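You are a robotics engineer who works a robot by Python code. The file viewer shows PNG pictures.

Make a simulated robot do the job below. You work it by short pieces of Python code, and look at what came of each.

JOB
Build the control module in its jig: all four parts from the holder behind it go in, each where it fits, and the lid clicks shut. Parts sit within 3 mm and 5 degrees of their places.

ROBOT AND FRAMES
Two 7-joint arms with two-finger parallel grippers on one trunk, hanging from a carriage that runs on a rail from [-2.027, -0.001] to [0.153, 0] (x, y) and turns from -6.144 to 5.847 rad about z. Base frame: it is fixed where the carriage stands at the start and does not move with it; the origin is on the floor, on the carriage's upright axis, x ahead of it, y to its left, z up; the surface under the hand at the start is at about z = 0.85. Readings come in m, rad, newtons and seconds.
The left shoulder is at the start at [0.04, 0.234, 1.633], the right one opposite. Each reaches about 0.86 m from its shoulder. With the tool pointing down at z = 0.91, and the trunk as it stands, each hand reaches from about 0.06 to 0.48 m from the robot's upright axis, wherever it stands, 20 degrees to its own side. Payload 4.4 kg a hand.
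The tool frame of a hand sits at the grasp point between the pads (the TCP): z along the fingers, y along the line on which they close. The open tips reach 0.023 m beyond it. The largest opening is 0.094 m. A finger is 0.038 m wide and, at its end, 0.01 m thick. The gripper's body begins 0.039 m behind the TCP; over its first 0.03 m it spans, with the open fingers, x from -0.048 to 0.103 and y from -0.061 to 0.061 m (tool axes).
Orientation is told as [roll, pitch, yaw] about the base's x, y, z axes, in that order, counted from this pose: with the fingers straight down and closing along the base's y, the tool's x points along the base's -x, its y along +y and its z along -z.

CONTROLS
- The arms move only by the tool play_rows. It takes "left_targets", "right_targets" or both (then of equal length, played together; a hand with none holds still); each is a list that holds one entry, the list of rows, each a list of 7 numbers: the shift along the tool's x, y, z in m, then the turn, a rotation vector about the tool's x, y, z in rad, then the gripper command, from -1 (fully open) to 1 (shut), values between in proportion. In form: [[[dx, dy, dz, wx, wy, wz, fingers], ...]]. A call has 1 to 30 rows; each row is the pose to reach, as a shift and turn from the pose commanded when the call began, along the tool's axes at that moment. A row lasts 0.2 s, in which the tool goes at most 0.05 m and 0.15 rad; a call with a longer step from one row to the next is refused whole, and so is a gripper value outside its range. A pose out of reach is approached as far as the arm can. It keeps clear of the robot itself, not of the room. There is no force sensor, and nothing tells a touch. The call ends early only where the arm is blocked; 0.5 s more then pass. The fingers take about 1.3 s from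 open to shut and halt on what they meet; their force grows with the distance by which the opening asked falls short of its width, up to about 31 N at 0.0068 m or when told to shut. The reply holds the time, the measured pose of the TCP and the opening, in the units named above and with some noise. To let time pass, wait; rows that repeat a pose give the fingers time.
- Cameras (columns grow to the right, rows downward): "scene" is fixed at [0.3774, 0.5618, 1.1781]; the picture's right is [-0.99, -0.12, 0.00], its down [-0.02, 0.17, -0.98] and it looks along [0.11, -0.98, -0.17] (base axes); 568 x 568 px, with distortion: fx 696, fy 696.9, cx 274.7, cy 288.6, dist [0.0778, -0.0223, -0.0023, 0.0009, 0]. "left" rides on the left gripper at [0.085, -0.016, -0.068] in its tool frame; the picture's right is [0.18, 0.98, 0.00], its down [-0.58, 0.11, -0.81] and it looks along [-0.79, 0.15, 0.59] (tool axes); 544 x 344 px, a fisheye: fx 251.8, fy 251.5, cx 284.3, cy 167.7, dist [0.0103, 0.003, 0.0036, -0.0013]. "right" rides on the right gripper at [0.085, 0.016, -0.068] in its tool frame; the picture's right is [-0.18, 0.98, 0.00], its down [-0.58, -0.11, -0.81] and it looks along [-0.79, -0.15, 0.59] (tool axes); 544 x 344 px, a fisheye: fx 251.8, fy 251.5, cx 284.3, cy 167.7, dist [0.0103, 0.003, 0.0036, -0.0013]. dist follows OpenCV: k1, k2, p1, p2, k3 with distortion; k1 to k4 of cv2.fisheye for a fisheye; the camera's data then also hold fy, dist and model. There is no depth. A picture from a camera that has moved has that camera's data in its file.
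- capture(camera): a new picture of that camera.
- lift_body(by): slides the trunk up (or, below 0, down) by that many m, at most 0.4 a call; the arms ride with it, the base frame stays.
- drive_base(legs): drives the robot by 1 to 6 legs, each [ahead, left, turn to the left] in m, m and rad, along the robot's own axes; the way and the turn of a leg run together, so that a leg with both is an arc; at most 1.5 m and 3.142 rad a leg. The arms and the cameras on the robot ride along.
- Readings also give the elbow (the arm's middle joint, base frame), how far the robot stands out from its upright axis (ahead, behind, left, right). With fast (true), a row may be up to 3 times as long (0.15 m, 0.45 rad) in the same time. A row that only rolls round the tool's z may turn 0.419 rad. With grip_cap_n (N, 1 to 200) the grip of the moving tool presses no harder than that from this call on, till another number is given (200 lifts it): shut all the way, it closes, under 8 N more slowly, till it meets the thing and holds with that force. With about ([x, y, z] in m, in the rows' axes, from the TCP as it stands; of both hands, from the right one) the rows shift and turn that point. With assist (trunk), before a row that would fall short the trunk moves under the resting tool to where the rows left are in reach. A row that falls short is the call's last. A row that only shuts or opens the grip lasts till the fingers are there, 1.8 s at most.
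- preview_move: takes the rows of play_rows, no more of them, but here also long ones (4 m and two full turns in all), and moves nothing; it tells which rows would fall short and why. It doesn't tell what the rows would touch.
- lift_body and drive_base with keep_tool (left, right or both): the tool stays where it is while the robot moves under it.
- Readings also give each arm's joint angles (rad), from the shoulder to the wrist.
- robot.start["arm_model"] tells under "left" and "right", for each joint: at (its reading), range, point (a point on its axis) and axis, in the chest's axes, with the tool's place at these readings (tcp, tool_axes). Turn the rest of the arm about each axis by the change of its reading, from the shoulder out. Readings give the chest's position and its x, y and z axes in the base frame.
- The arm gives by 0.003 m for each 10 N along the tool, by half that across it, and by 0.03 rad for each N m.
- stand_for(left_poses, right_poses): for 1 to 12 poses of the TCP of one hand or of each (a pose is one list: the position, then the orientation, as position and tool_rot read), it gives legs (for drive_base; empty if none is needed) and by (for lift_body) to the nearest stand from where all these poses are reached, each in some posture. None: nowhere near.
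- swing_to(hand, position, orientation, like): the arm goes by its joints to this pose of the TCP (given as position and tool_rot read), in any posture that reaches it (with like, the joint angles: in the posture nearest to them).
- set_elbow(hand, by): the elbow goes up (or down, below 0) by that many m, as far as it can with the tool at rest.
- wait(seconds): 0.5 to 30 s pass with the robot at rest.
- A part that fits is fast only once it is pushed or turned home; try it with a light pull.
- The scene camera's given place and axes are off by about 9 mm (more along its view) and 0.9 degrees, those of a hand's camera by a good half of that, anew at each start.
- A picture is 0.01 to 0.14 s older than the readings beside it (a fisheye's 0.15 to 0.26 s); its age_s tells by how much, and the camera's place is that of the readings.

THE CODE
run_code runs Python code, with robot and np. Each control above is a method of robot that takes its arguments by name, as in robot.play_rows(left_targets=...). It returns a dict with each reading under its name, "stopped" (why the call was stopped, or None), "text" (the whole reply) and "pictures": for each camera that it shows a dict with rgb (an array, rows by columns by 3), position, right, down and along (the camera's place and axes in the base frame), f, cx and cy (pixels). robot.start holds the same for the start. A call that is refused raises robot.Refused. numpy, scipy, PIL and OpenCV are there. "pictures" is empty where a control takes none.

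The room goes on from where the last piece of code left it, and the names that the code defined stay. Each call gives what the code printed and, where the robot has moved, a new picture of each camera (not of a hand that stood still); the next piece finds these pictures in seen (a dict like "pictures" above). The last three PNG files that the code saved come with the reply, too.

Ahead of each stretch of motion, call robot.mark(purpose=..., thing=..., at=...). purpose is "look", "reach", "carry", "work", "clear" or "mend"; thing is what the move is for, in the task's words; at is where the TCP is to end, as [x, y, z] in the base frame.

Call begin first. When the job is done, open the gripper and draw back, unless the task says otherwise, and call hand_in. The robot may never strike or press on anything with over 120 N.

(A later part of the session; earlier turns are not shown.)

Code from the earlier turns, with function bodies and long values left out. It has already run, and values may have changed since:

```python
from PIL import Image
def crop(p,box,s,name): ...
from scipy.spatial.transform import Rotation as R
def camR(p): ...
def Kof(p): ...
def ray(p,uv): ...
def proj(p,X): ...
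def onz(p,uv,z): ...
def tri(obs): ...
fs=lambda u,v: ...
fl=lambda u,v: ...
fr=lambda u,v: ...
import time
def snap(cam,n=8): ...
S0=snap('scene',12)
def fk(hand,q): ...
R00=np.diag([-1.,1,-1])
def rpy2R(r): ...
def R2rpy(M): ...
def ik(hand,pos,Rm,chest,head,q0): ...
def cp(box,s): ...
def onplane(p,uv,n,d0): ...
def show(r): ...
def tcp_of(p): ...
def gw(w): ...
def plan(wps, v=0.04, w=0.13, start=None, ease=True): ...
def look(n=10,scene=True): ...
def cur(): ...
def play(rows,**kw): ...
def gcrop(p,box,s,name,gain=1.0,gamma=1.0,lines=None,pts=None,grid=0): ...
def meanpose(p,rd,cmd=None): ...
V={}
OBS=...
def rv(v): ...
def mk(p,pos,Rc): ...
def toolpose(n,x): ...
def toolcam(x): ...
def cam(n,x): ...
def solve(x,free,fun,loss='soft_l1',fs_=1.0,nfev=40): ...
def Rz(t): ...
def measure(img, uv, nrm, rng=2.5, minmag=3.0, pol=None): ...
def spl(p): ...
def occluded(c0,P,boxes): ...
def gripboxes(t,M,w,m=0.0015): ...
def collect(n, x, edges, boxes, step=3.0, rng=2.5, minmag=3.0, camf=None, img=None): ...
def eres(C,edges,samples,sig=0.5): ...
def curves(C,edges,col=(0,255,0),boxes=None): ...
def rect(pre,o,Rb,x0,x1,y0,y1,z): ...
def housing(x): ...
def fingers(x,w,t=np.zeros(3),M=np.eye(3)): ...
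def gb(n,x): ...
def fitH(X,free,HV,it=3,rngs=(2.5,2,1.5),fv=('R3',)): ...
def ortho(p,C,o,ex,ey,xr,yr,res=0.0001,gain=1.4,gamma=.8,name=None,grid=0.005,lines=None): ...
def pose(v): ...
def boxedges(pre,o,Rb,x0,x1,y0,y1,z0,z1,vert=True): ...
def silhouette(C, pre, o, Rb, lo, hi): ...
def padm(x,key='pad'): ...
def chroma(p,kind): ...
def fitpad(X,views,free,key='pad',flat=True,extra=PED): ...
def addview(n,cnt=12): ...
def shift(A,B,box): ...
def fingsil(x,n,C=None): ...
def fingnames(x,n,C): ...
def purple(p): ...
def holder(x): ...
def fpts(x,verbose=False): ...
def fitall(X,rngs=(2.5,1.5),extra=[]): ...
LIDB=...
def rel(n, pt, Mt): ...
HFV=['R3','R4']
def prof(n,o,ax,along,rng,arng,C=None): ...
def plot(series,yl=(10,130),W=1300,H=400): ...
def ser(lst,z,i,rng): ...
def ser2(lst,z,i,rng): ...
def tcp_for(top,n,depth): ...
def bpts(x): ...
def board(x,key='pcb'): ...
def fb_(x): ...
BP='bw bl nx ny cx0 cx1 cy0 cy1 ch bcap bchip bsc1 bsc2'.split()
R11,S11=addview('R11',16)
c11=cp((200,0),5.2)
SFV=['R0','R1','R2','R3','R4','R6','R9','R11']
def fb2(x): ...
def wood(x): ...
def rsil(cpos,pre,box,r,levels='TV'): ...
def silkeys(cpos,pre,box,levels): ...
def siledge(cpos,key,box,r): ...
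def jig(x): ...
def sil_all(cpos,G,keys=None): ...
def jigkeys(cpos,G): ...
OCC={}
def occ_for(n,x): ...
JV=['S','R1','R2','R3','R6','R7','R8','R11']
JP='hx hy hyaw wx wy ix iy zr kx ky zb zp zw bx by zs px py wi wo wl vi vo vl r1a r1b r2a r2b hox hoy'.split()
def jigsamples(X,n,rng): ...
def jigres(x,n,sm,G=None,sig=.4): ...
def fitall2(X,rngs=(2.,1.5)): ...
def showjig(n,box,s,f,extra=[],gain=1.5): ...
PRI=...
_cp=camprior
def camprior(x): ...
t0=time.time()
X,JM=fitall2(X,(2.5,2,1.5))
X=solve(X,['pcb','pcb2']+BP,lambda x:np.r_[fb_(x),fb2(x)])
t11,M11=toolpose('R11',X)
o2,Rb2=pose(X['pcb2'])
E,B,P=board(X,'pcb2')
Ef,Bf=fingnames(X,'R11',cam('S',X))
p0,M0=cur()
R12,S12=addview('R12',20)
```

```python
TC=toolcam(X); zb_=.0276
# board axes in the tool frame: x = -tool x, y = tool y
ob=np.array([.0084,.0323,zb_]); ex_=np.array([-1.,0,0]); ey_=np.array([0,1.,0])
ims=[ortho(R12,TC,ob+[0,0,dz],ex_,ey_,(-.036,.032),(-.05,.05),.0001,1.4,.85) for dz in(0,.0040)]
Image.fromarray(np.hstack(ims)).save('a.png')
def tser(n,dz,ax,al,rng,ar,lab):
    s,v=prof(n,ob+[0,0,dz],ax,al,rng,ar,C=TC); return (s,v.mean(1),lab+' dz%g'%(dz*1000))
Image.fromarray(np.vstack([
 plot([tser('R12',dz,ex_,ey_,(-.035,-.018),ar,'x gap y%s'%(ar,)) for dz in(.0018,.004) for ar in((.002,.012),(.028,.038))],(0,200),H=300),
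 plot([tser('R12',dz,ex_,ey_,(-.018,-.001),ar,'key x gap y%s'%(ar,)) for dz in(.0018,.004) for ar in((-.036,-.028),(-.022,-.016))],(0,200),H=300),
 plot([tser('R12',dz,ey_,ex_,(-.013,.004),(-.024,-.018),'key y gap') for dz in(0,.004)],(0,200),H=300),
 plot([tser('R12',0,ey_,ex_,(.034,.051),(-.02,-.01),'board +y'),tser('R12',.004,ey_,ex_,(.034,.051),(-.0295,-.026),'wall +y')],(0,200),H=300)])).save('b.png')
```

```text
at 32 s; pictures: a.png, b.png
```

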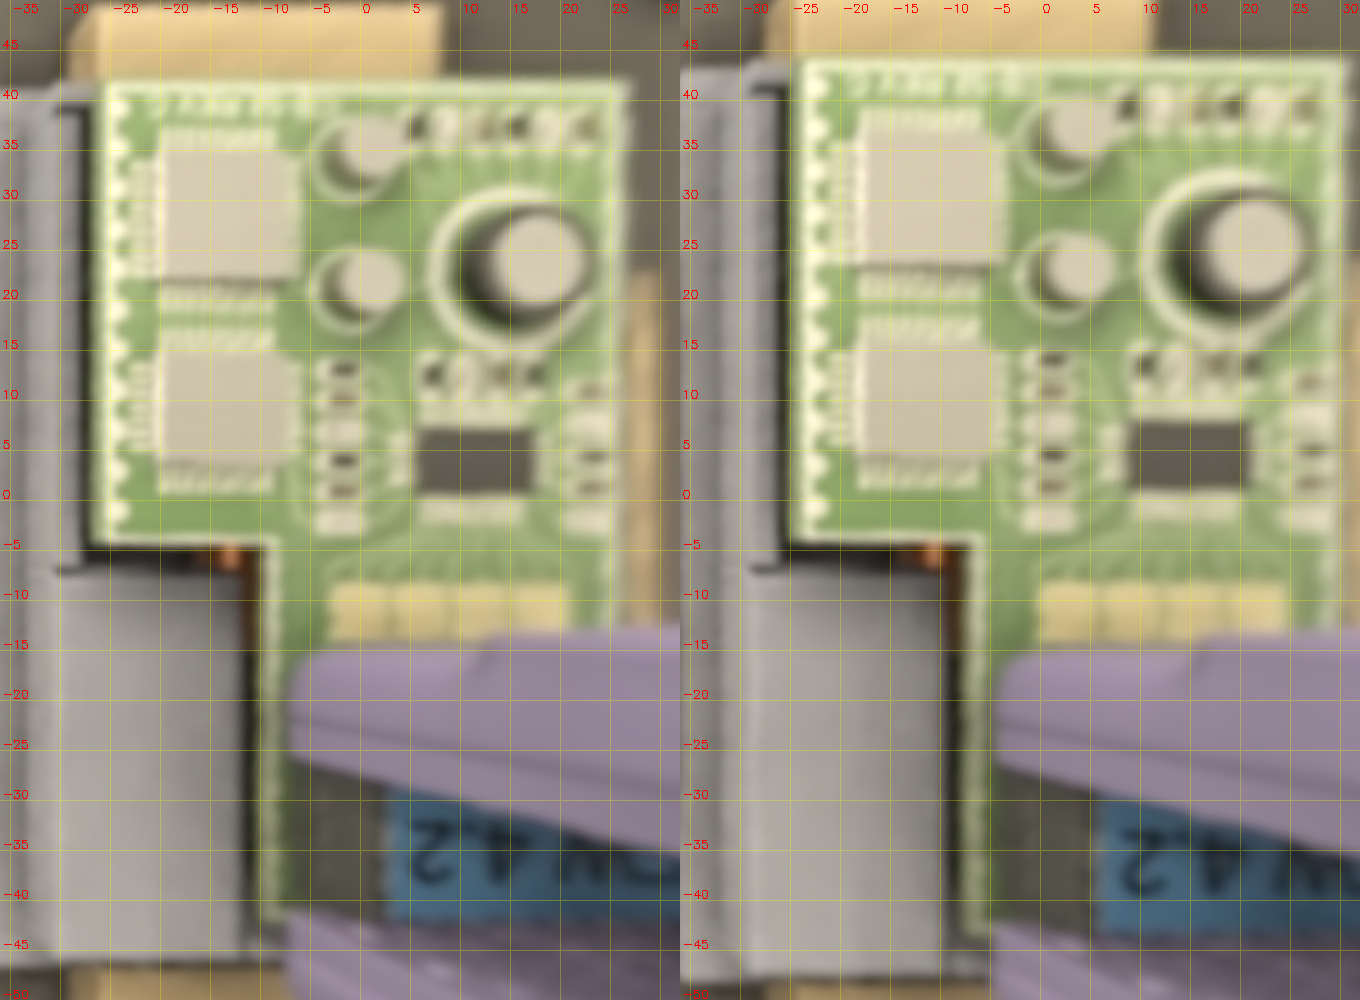

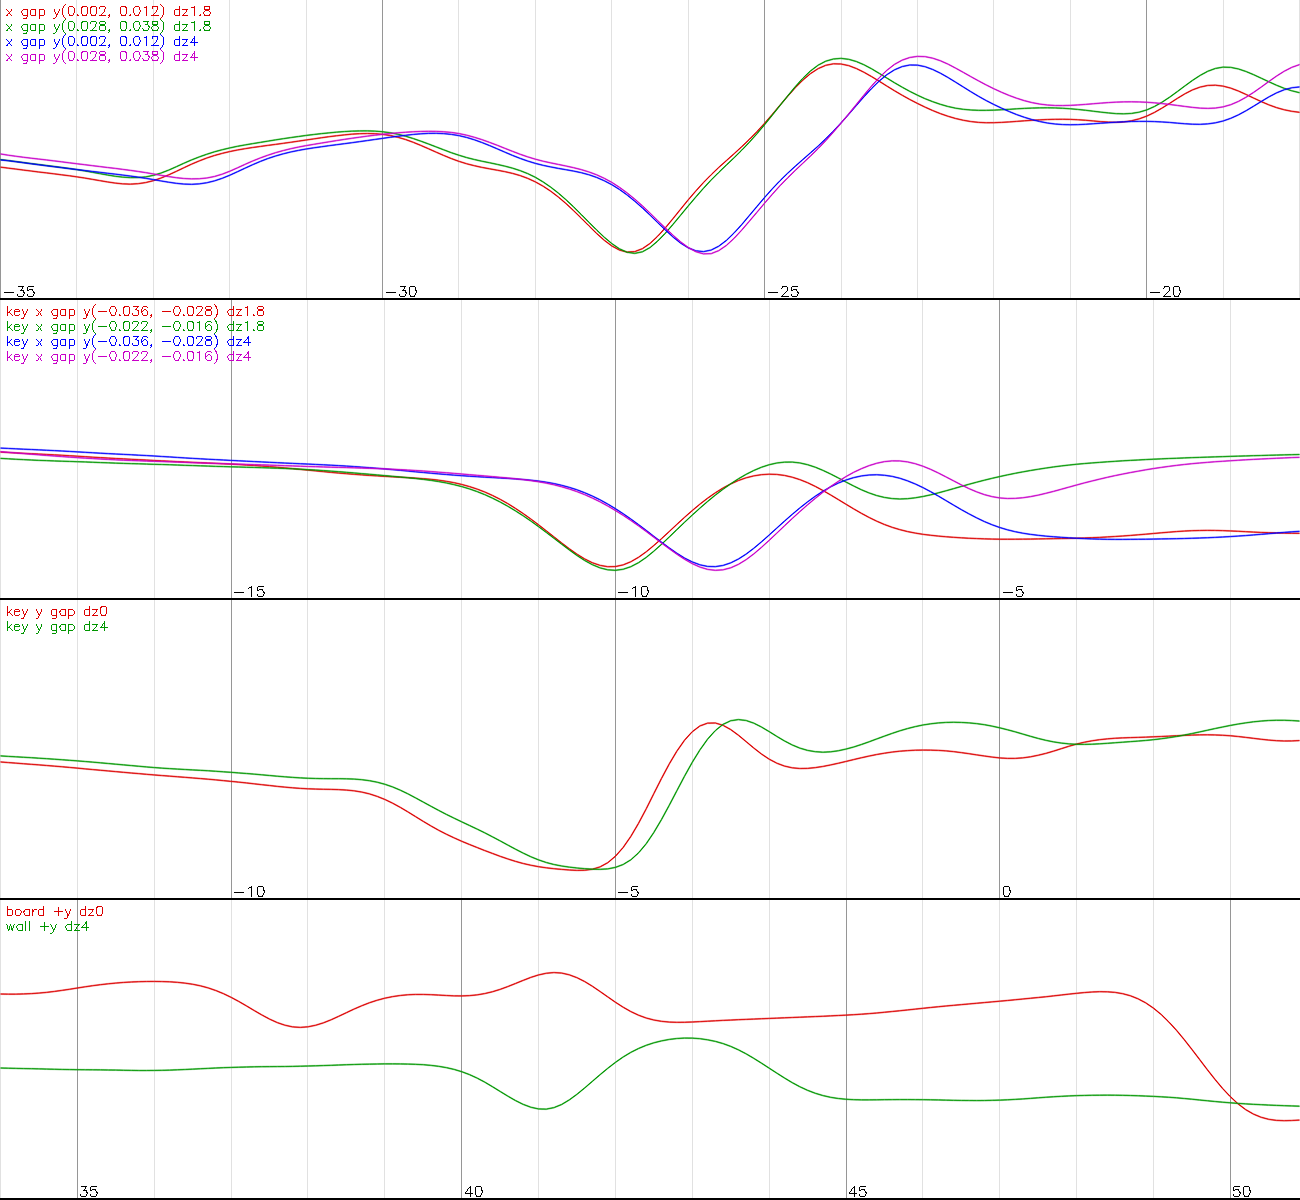

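```python
p0,M0=cur()
r=play(plan([(p0+[.0006,-.0013,-.0012],M0,1.,.004)],ease=False))
R13,S13=addview('R13',20)
def gaps(n,dzr,name):
    Image.fromarray(np.vstack([
     plot([tser(n,dz,ex_,ey_,(-.035,-.018),ar,'x gap y%s'%(ar,)) for dz in(.0018,dzr) for ar in((.002,.012),(.028,.038))],(0,200),H=250),
     plot([tser(n,dz,ex_,ey_,(-.018,-.001),ar,'key x gap y%s'%(ar,)) for dz in(.0018,dzr) for ar in((-.036,-.028),(-.022,-.016))],(0,200),H=250),
     plot([tser(n,dz,ey_,ex_,(-.013,.004),(-.024,-.018),'key y gap') for dz in(0,dzr)],(0,200),H=250),
     plot([tser(n,0,ey_,ex_,(.034,.051),(-.02,-.01),'board +y'),tser(n,dzr,ey_,ex_,(.034,.051),(-.0295,-.026),'wall +y')],(0,200),H=250)])).save(name)
gaps('R13',.003,'c.png')
gcrop(R13,(200,0,460,170),5.2,'a.png',1.4,.85)
gcrop(S13,(0,440,110,550),11,'b.png',1.4,.9)
```

```text
stopped None | t 32.4 | pos [0.6713, -0.0898, 0.9087] rot [-0.001, 0.002, -0.004] w 0.0131 | elbow [0.4062, -0.2636, 1.1476] q [0.232, 0.305, -0.387, 1.297, 0.37, -1.419, 0.62]
cmd [ 0.6713 -0.0913  0.9098] [-0.     0.    -0.004] | read-cmd mm [ 0.   1.5 -1.1] cam-cmd mm [nan nan nan] chest [0.1493, 0.0004, 1.4935]
tcp [ 0.6721 -0.0905  0.9093] [-0.0017  0.0001 -0.004 ]
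R13 mean-cmd mm [ 0.4  1.2 -0.8] rot mrad [-1.3  1.  -0. ]
at 32 s; pictures: scene, c.png, a.png, b.png
```

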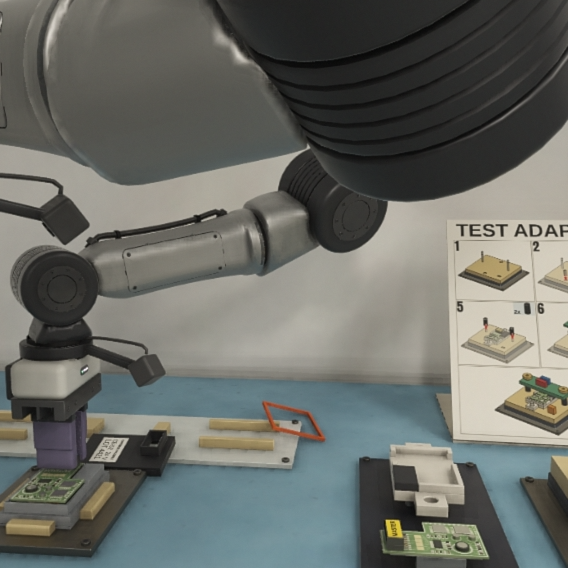

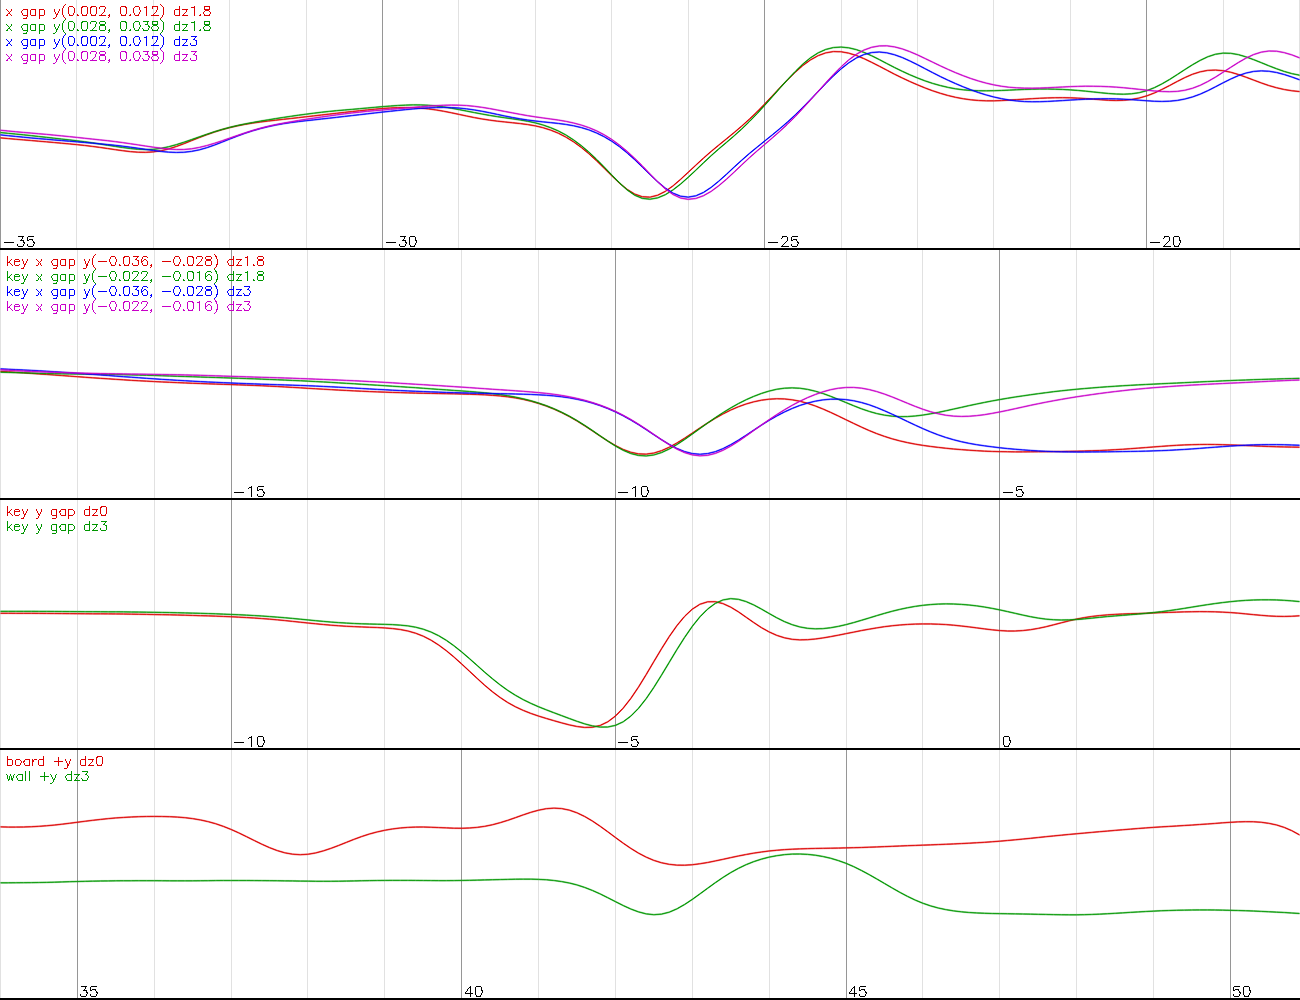

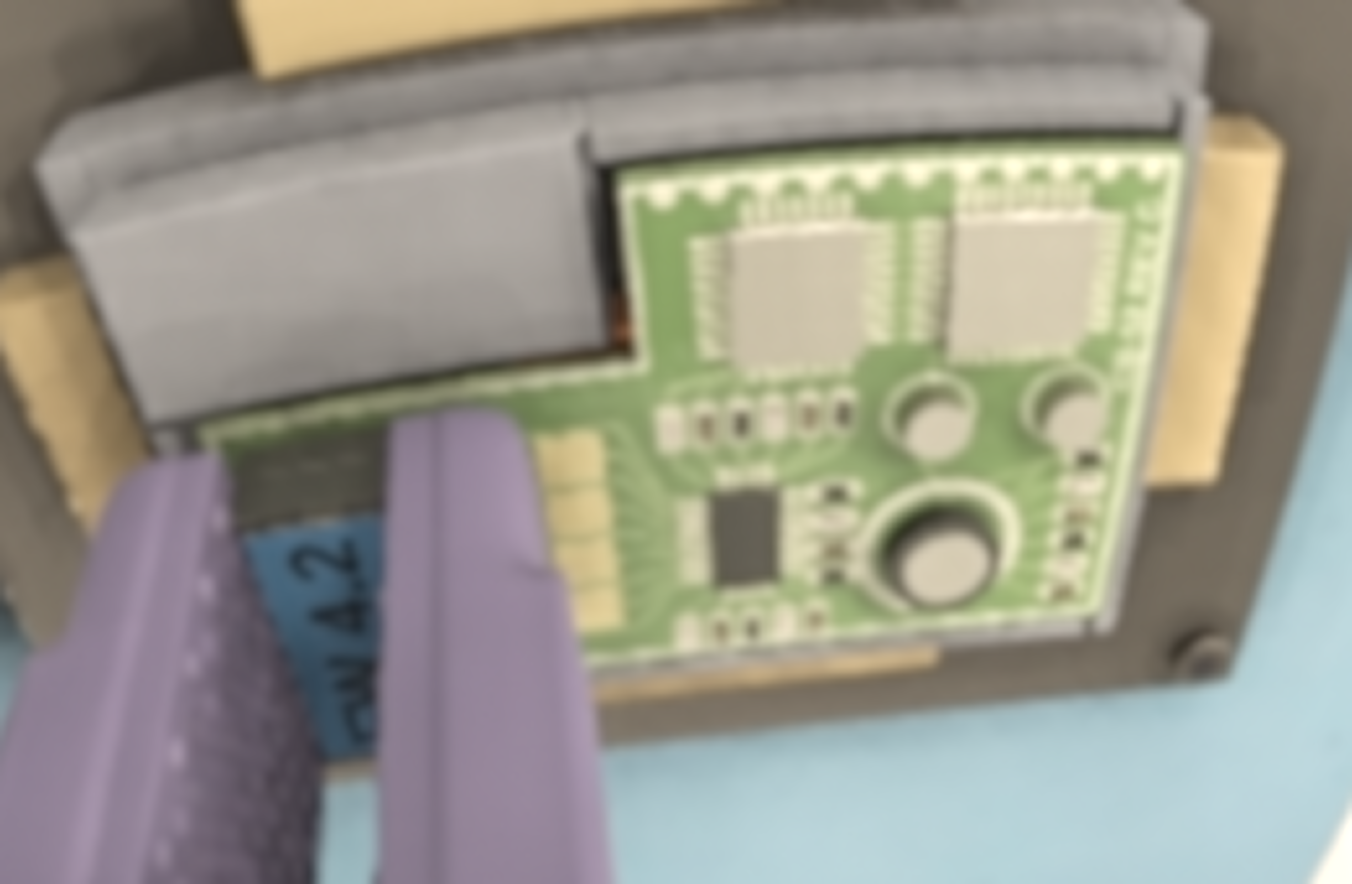

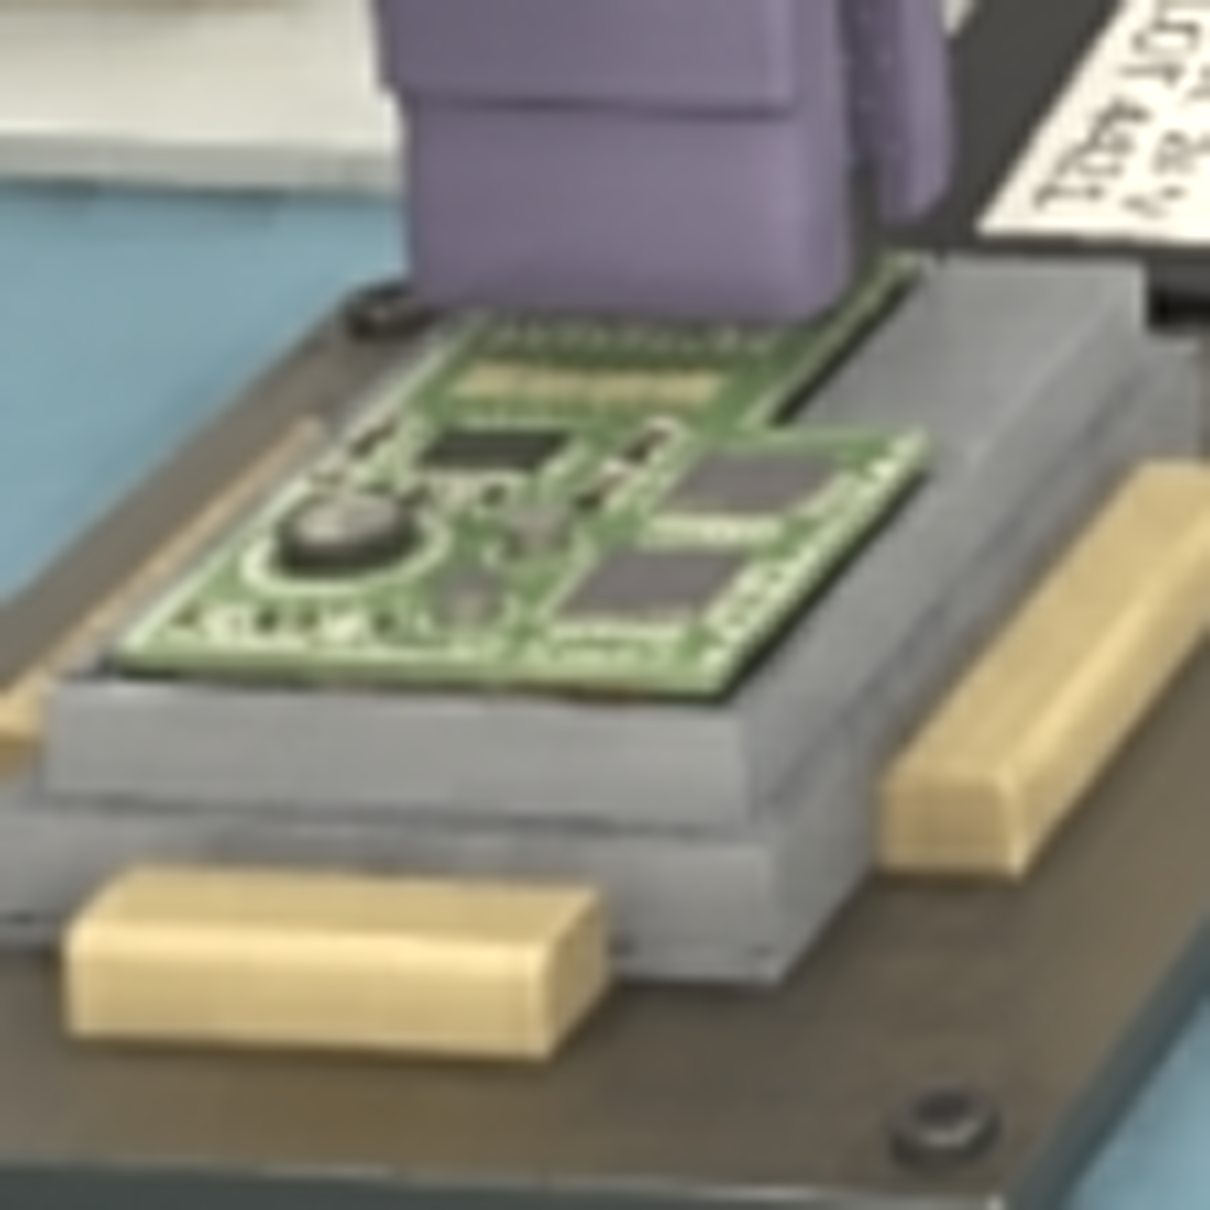

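```python
p0,M0=cur()
r=play(plan([(p0+[.0002,-.0003,-.0062],M0,1.,.0021)],ease=False))
R14,S14=addview('R14',14)
gcrop(R14,(200,0,460,170),5.2,'a.png',1.4,.85)
gcrop(S14,(0,440,110,550),11,'b.png',1.4,.9)
print('board moved in fingers, px',shift(R13,R14,(335,40,405,115)))
```

```text
stopped None | t 33.3 | pos [0.6716, -0.0901, 0.9022] rot [-0.001, 0.0, -0.004] w 0.0131 | elbow [0.4066, -0.2649, 1.148] q [0.234, 0.3, -0.387, 1.276, 0.368, -1.401, 0.614]
cmd [ 0.6715 -0.0916  0.9036] [-0.     0.    -0.004] | read-cmd mm [ 0.1  1.5 -1.4] cam-cmd mm [nan nan nan] chest [0.1493, 0.0004, 1.4935]
tcp [ 0.671  -0.0903  0.9041] [-0.0007  0.0004 -0.0033]
R14 mean-cmd mm [-0.2  1.4 -0.5] rot mrad [-0.9  0.2  0.3]
board moved in fingers, px (0.9988, array([-0.02,  0.01], dtype=float32))
at 33 s; pictures: scene, right, a.png, b.png
```

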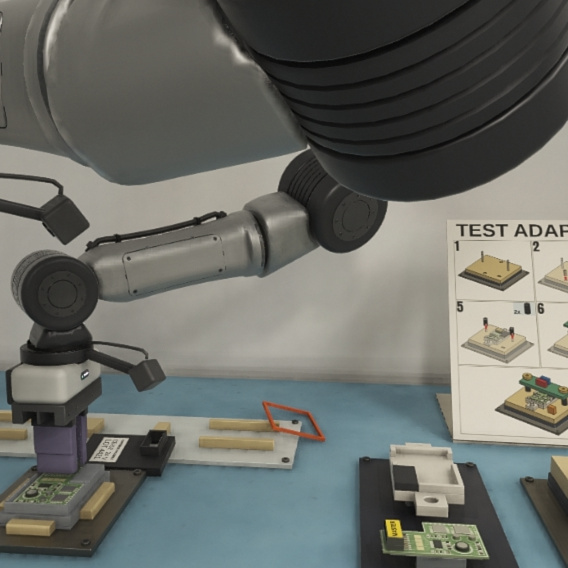

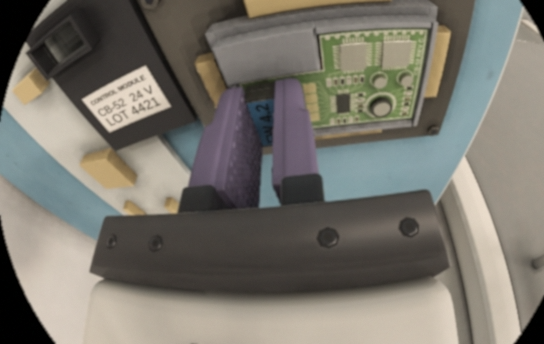

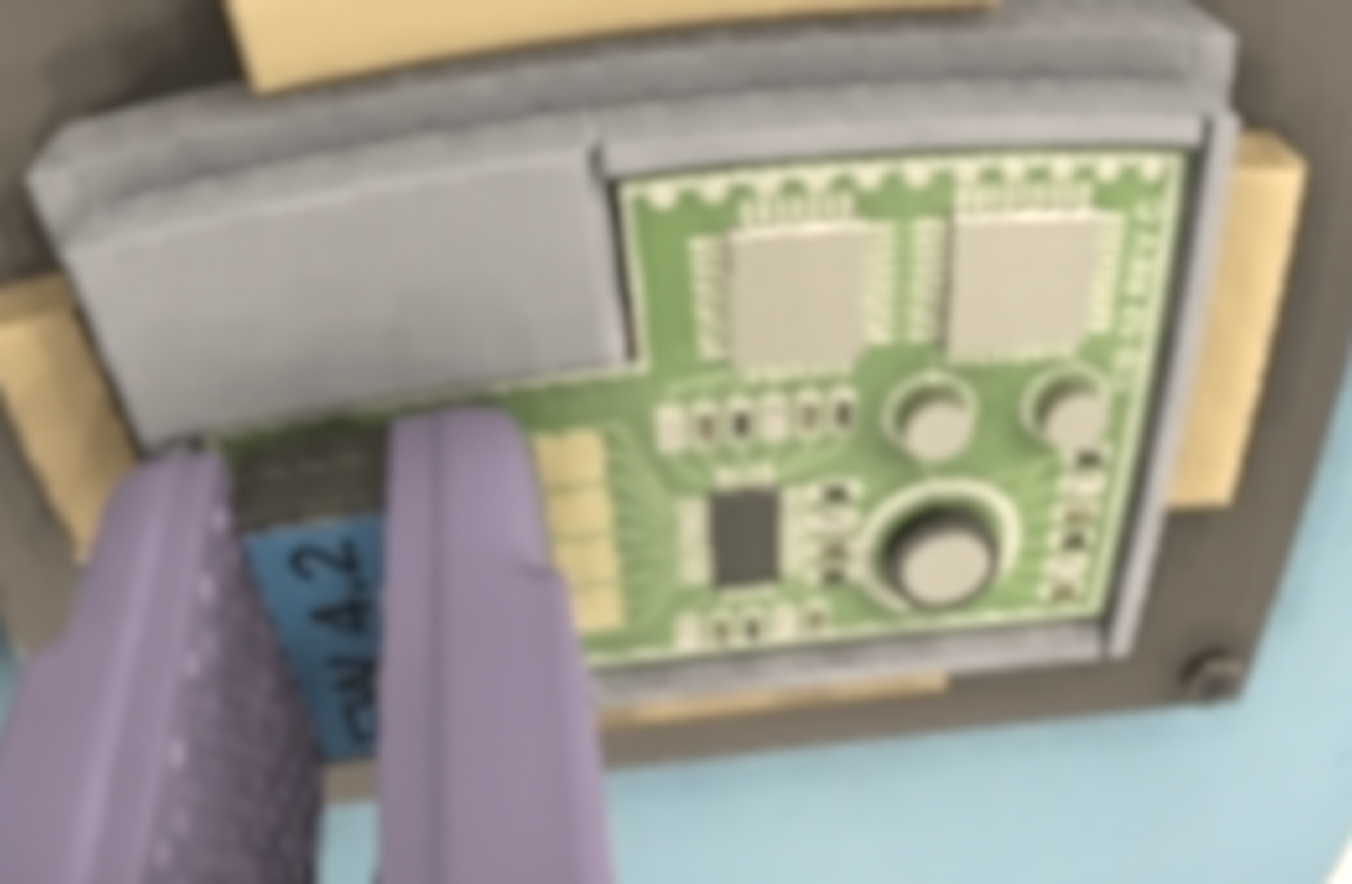

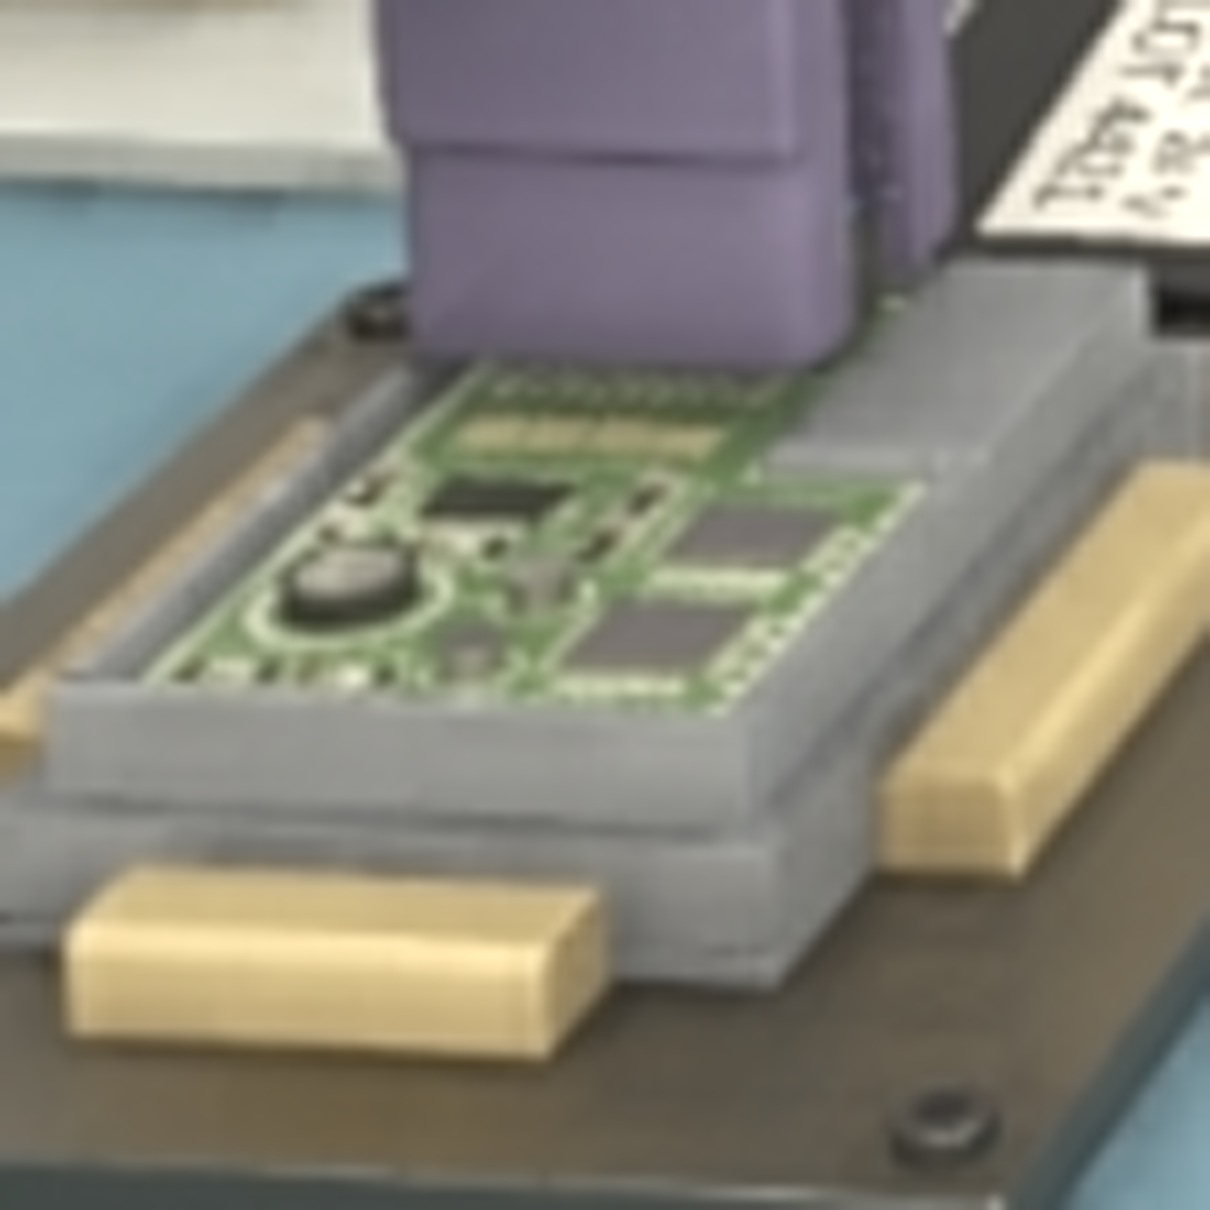

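```python
robot.mark(purpose='clear',thing='circuit board',at=[0.6715,-0.091,0.918])
g_=gw(.021)
r=play([[0,0,-.0005,0,0,0,1.],[0,0,-.0005,0,0,0,g_],[0,0,-.0005,0,0,0,g_],[0,0,-.005,0,0,0,g_],[0,0,-.014,0,0,0,g_]])
R15,S15=addview('R15',14)
gcrop(R15,(200,0,460,170),5.2,'a.png',1.4,.85)
gcrop(S15,(0,440,110,550),11,'b.png',1.4,.9)
print('housing shift in scene',shift(S13,S15,(4,504,82,519)),shift(S0,S13,(4,504,82,519)))
```

```text
stopped None | t 34.9 | pos [0.6714, -0.0916, 0.9164] rot [-0.003, 0.0, -0.006] w 0.0209 | elbow [0.4031, -0.2667, 1.1468] q [0.229, 0.312, -0.382, 1.326, 0.372, -1.442, 0.625]
cmd [ 0.6715 -0.0916  0.9176] [-0.     0.    -0.004] | read-cmd mm [-0.1 -0.  -1.2] cam-cmd mm [nan nan nan] chest [0.1493, 0.0004, 1.4935]
tcp [ 0.6715 -0.09    0.9171] [-0.0025  0.     -0.0019]
R15 mean-cmd mm [-0.1  0.8 -0.8] rot mrad [-2.8  0.   0.1]
housing shift in scene (0.864, array([0.23, 0.15], dtype=float32)) (0.8132, array([-0.28,  0.22], dtype=float32))
at 35 s; pictures: scene, right, a.png, b.png
```

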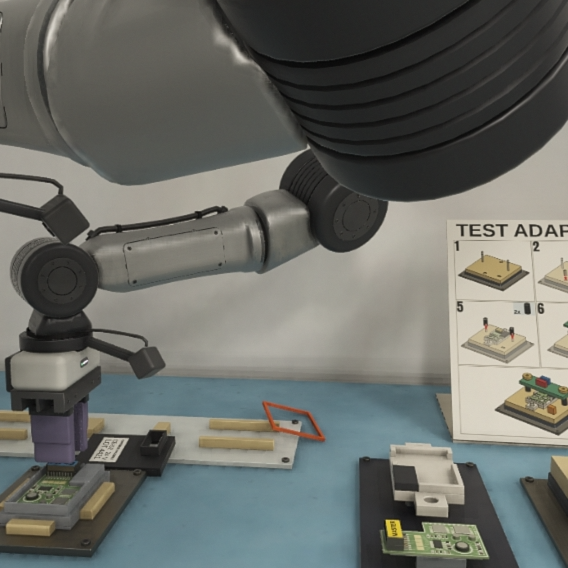

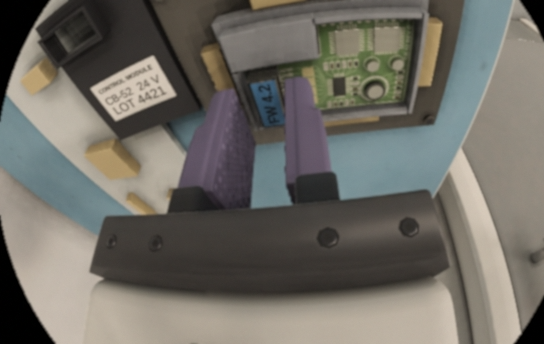

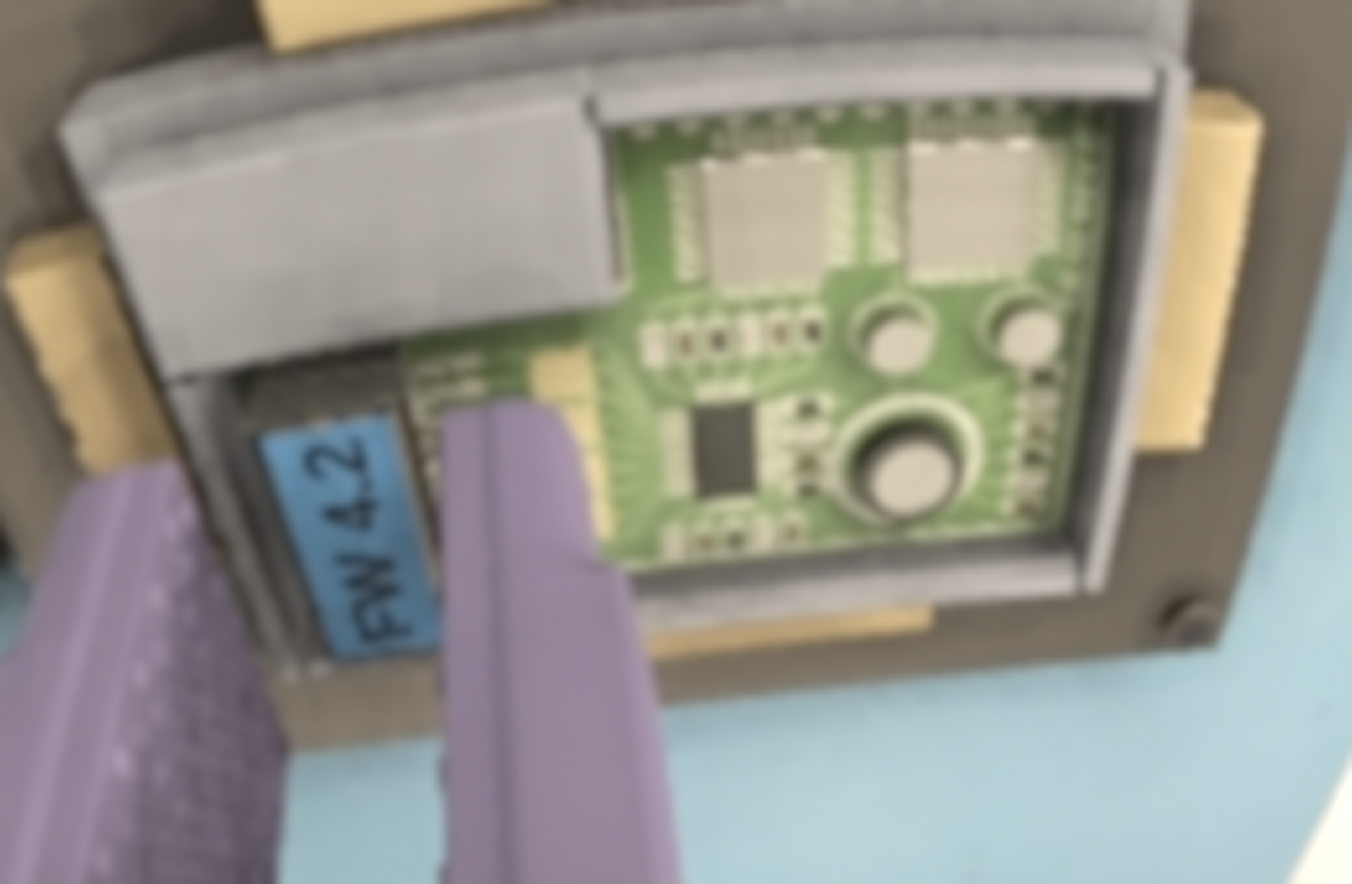

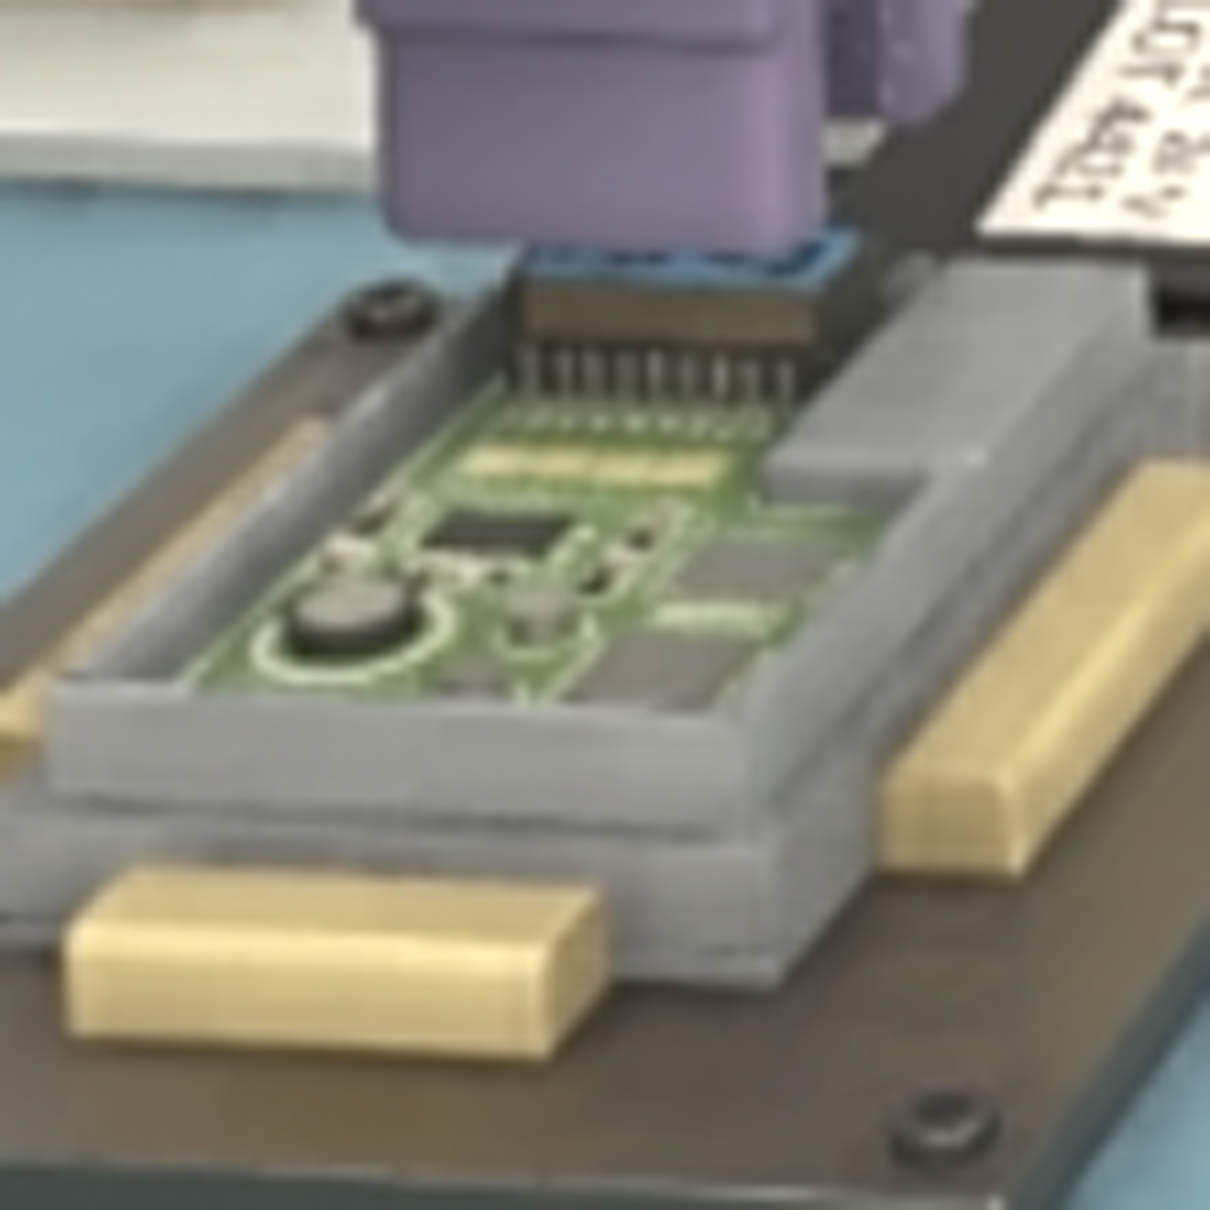

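```python
X.update(hx=.6632,hy=-.060,hyaw=-.002,hox=0.,hoy=0.,wx=.030,wy=.0457,ix=.027,iy=.043,zr=.8795,zs=.870,bx=.034,by=.0497,kx=-.0102,ky=-.0053)
s15=cp((0,440),11)
BO3={'R15':{k:c11(*v) for k,v in dict(cap=(912,477),chip=(724,449),sc1=(897,343),sc2=(1027,335),k4=(258,432),k1=(390,412),k3=(337,662)).items()},
     'SR15':{k:s15(*v) for k,v in dict(cap=(355,600),chip=(497,530),sc1=(535,612),k2=(522,275),k1=(815,288),k4=(862,236)).items()}}
X['pcb3']=np.array([.6632,-.06,.873,0,0,0.]); X['dR15']=np.zeros(6)
def fb3(x):
    P=board(x,'pcb3')[2]; r=[(proj(cam(n,x),P[k])[0]-uv)/.4 for n in BO3 for k,uv in BO3[n].items()]
    C=cam('R15',x); r+=[(proj(C,x[k])[0]-c11(*uv))/.5 for k,uv in dict(J4=(1193,628),Ppp=(1222,647),B0=(103,197),Wpp=(1103,590),Wmp=(1187,70)).items()]
    return np.concatenate(r+[x['dR15']/[.002,.002,.002,.004,.004,.004]])
X=solve(X,['pcb3','dR15'],fb3); print(X['pcb3']*1000,X['_sd']['pcb3'].round(1),X['dR15']*1000,np.round(fb3(X)*.4,1))
X.update(gw_=.0345,gl=.050,gb=.0035,gt=.003,gas=np.array([.4555,-.3065,.8625,0,0,0.]))
G4=np.array([X[k] for k in('g1','g2','g3','g4')]); print(G4)
gx=(G4[0]+G4[3]-G4[1]-G4[2]); gy=(G4[2]+G4[3]-G4[0]-G4[1]); print(np.linalg.norm(gx)/2,np.linalg.norm(gy)/2)
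gn=np.cross(gx,gy); gn/=np.linalg.norm(gn); print(gn,np.degrees(np.arccos(gn[2])),np.degrees(np.arctan2(-gy[0],gy[1])))
X['gas']=np.r_[G4.mean(0),-np.arcsin(gn[1]),np.arcsin(gn[0]),np.arctan2(-gy[0],gy[1])]
def gasket(x,key='gas'):
    o,Rb=pose(x[key]); w,l,b_,t=x['gw_'],x['gl'],x['gb'],x['gt']; r=.0004
    return {'g+x':((o,Rb,[w-b_,-l,-t],[w,l,0]),r,'TB'),'g-x':((o,Rb,[-w,-l,-t],[-w+b_,l,0]),r,'TB'),'g+y':((o,Rb,[-w,l-b_,-t],[w,l,0]),r,'TB'),'g-y':((o,Rb,[-w,-l,-t],[w,-l+b_,0]),r,'TB')}
def gkeys(cpos,G): return [k for nm,(bx_,r,lv) in G.items() for k in silkeys(cpos,nm,bx_,lv) if k[1]==(1 if nm[2]=='x' else 0)]
def gsamples(X,n,rng,key='gas',extra=[],img=None):
    C=cam(n,X); G=gasket(X,key); E=sil_all(C['position'],G,gkeys(C['position'],G))
    E={k:(A+(B-A)*.09,A+(B-A)*.91) for k,(A,B) in E.items()}
    sm=collect(n,X,E,occ_for(n,X)+extra,rng=rng,step=3,minmag=6,img=chroma(V[n],'r') if img is None else img)
    out=[]
    for k,ts,uv,nr,mg in sm:
        ok=np.hypot(uv[:,0]-284.3,uv[:,1]-167.7)<277 if n[0]=='R' else np.ones(len(uv),bool)
        if ok.any(): out.append((k,.09+.82*ts[ok],uv[ok],nr[ok],mg[ok]))
    return out
def gres(x,n,sm,key='gas',sig=.4):
    C=cam(n,x); return eres(C,sil_all(C['position'],gasket(x,key),[s[0] for s in sm]),sm,sig)
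GV=['S','R0','R4','R5']
for rng in(3,2,1.5):
    GM={n:gsamples(X,n,rng) for n in GV}
    X=solve(X,['gas','gw_','gl','gb','gt'],lambda x:np.concatenate([gres(x,n,GM[n]) for n in GV]+[[(x['gb']-.0035)/.001,(x['gt']-.003)/.001]]))
print([(k,np.round(X[k]*1000,2),X['_sd'][k].round(2)) for k in['gas','gw_','gl','gb','gt']])
def showgas(n,box,s,f,key='gas',gain=1.2):
    C=cam(n,X); G=gasket(X,key); return gcrop(V[n],box,s,f,gain,.9,curves(C,sil_all(C['position'],G,gkeys(C['position'],G))),np.concatenate([q[2] for q in GM[n]]) if n in GM else None)
showgas('S',(250,390,340,450),14,'a.png'); showgas('R0',(280,5,375,80),12,'b.png'); showgas('R4',(10,10,130,135),8,'c.png')
```

```text
[662.8805 -59.5134 873.3393  -3.9853 -15.8259  -3.0255] [ 0.2  0.2  0.2  7.8 11.4  6.1] [ 0.27   -1.2733 -2.1663  1.1608 -1.0707  2.1057] [ 0.  -0.2  0.2 -0.1  0.1  0.2 -0.1  0.3  0.1  0.1 -0.5 -0.5  0.   0.1 -0.4  0.6  0.1  0.2  0.5 -0.4 -1.1 -0.3 -0.   0.   0.3  0.   0.1 -0.4  0.1  0.3 -0.1
 -0.1  0.7 -0.3 -0.9  0.6  0.1 -0.3 -0.4  0.1 -0.1  0.2]
[[ 0.4977 -0.3461  0.8712]
 [ 0.4361 -0.3622  0.8532]
 [ 0.4111 -0.2675  0.8532]
 [ 0.4725 -0.2505  0.8688]]
0.06591286148811941 0.098403525197244
[-0.2496 -0.0543  0.9668] 14.798733729118123 14.77202650455313
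[('gas', array([ 454.07, -306.14,  862.4 ,   75.82, -274.79,  259.93]), array([0.12, 0.15, 0.11, 1.99, 2.09, 4.6 ])), ('gw_', np.float64(34.88), array([0.18])), ('gl', np.float64(50.53), array([0.2])), ('gb', np.float64(5.27), array([0.23])), ('gt', np.float64(3.62), array([0.12]))]
at 35 s; pictures: a.png, b.png, c.png
```

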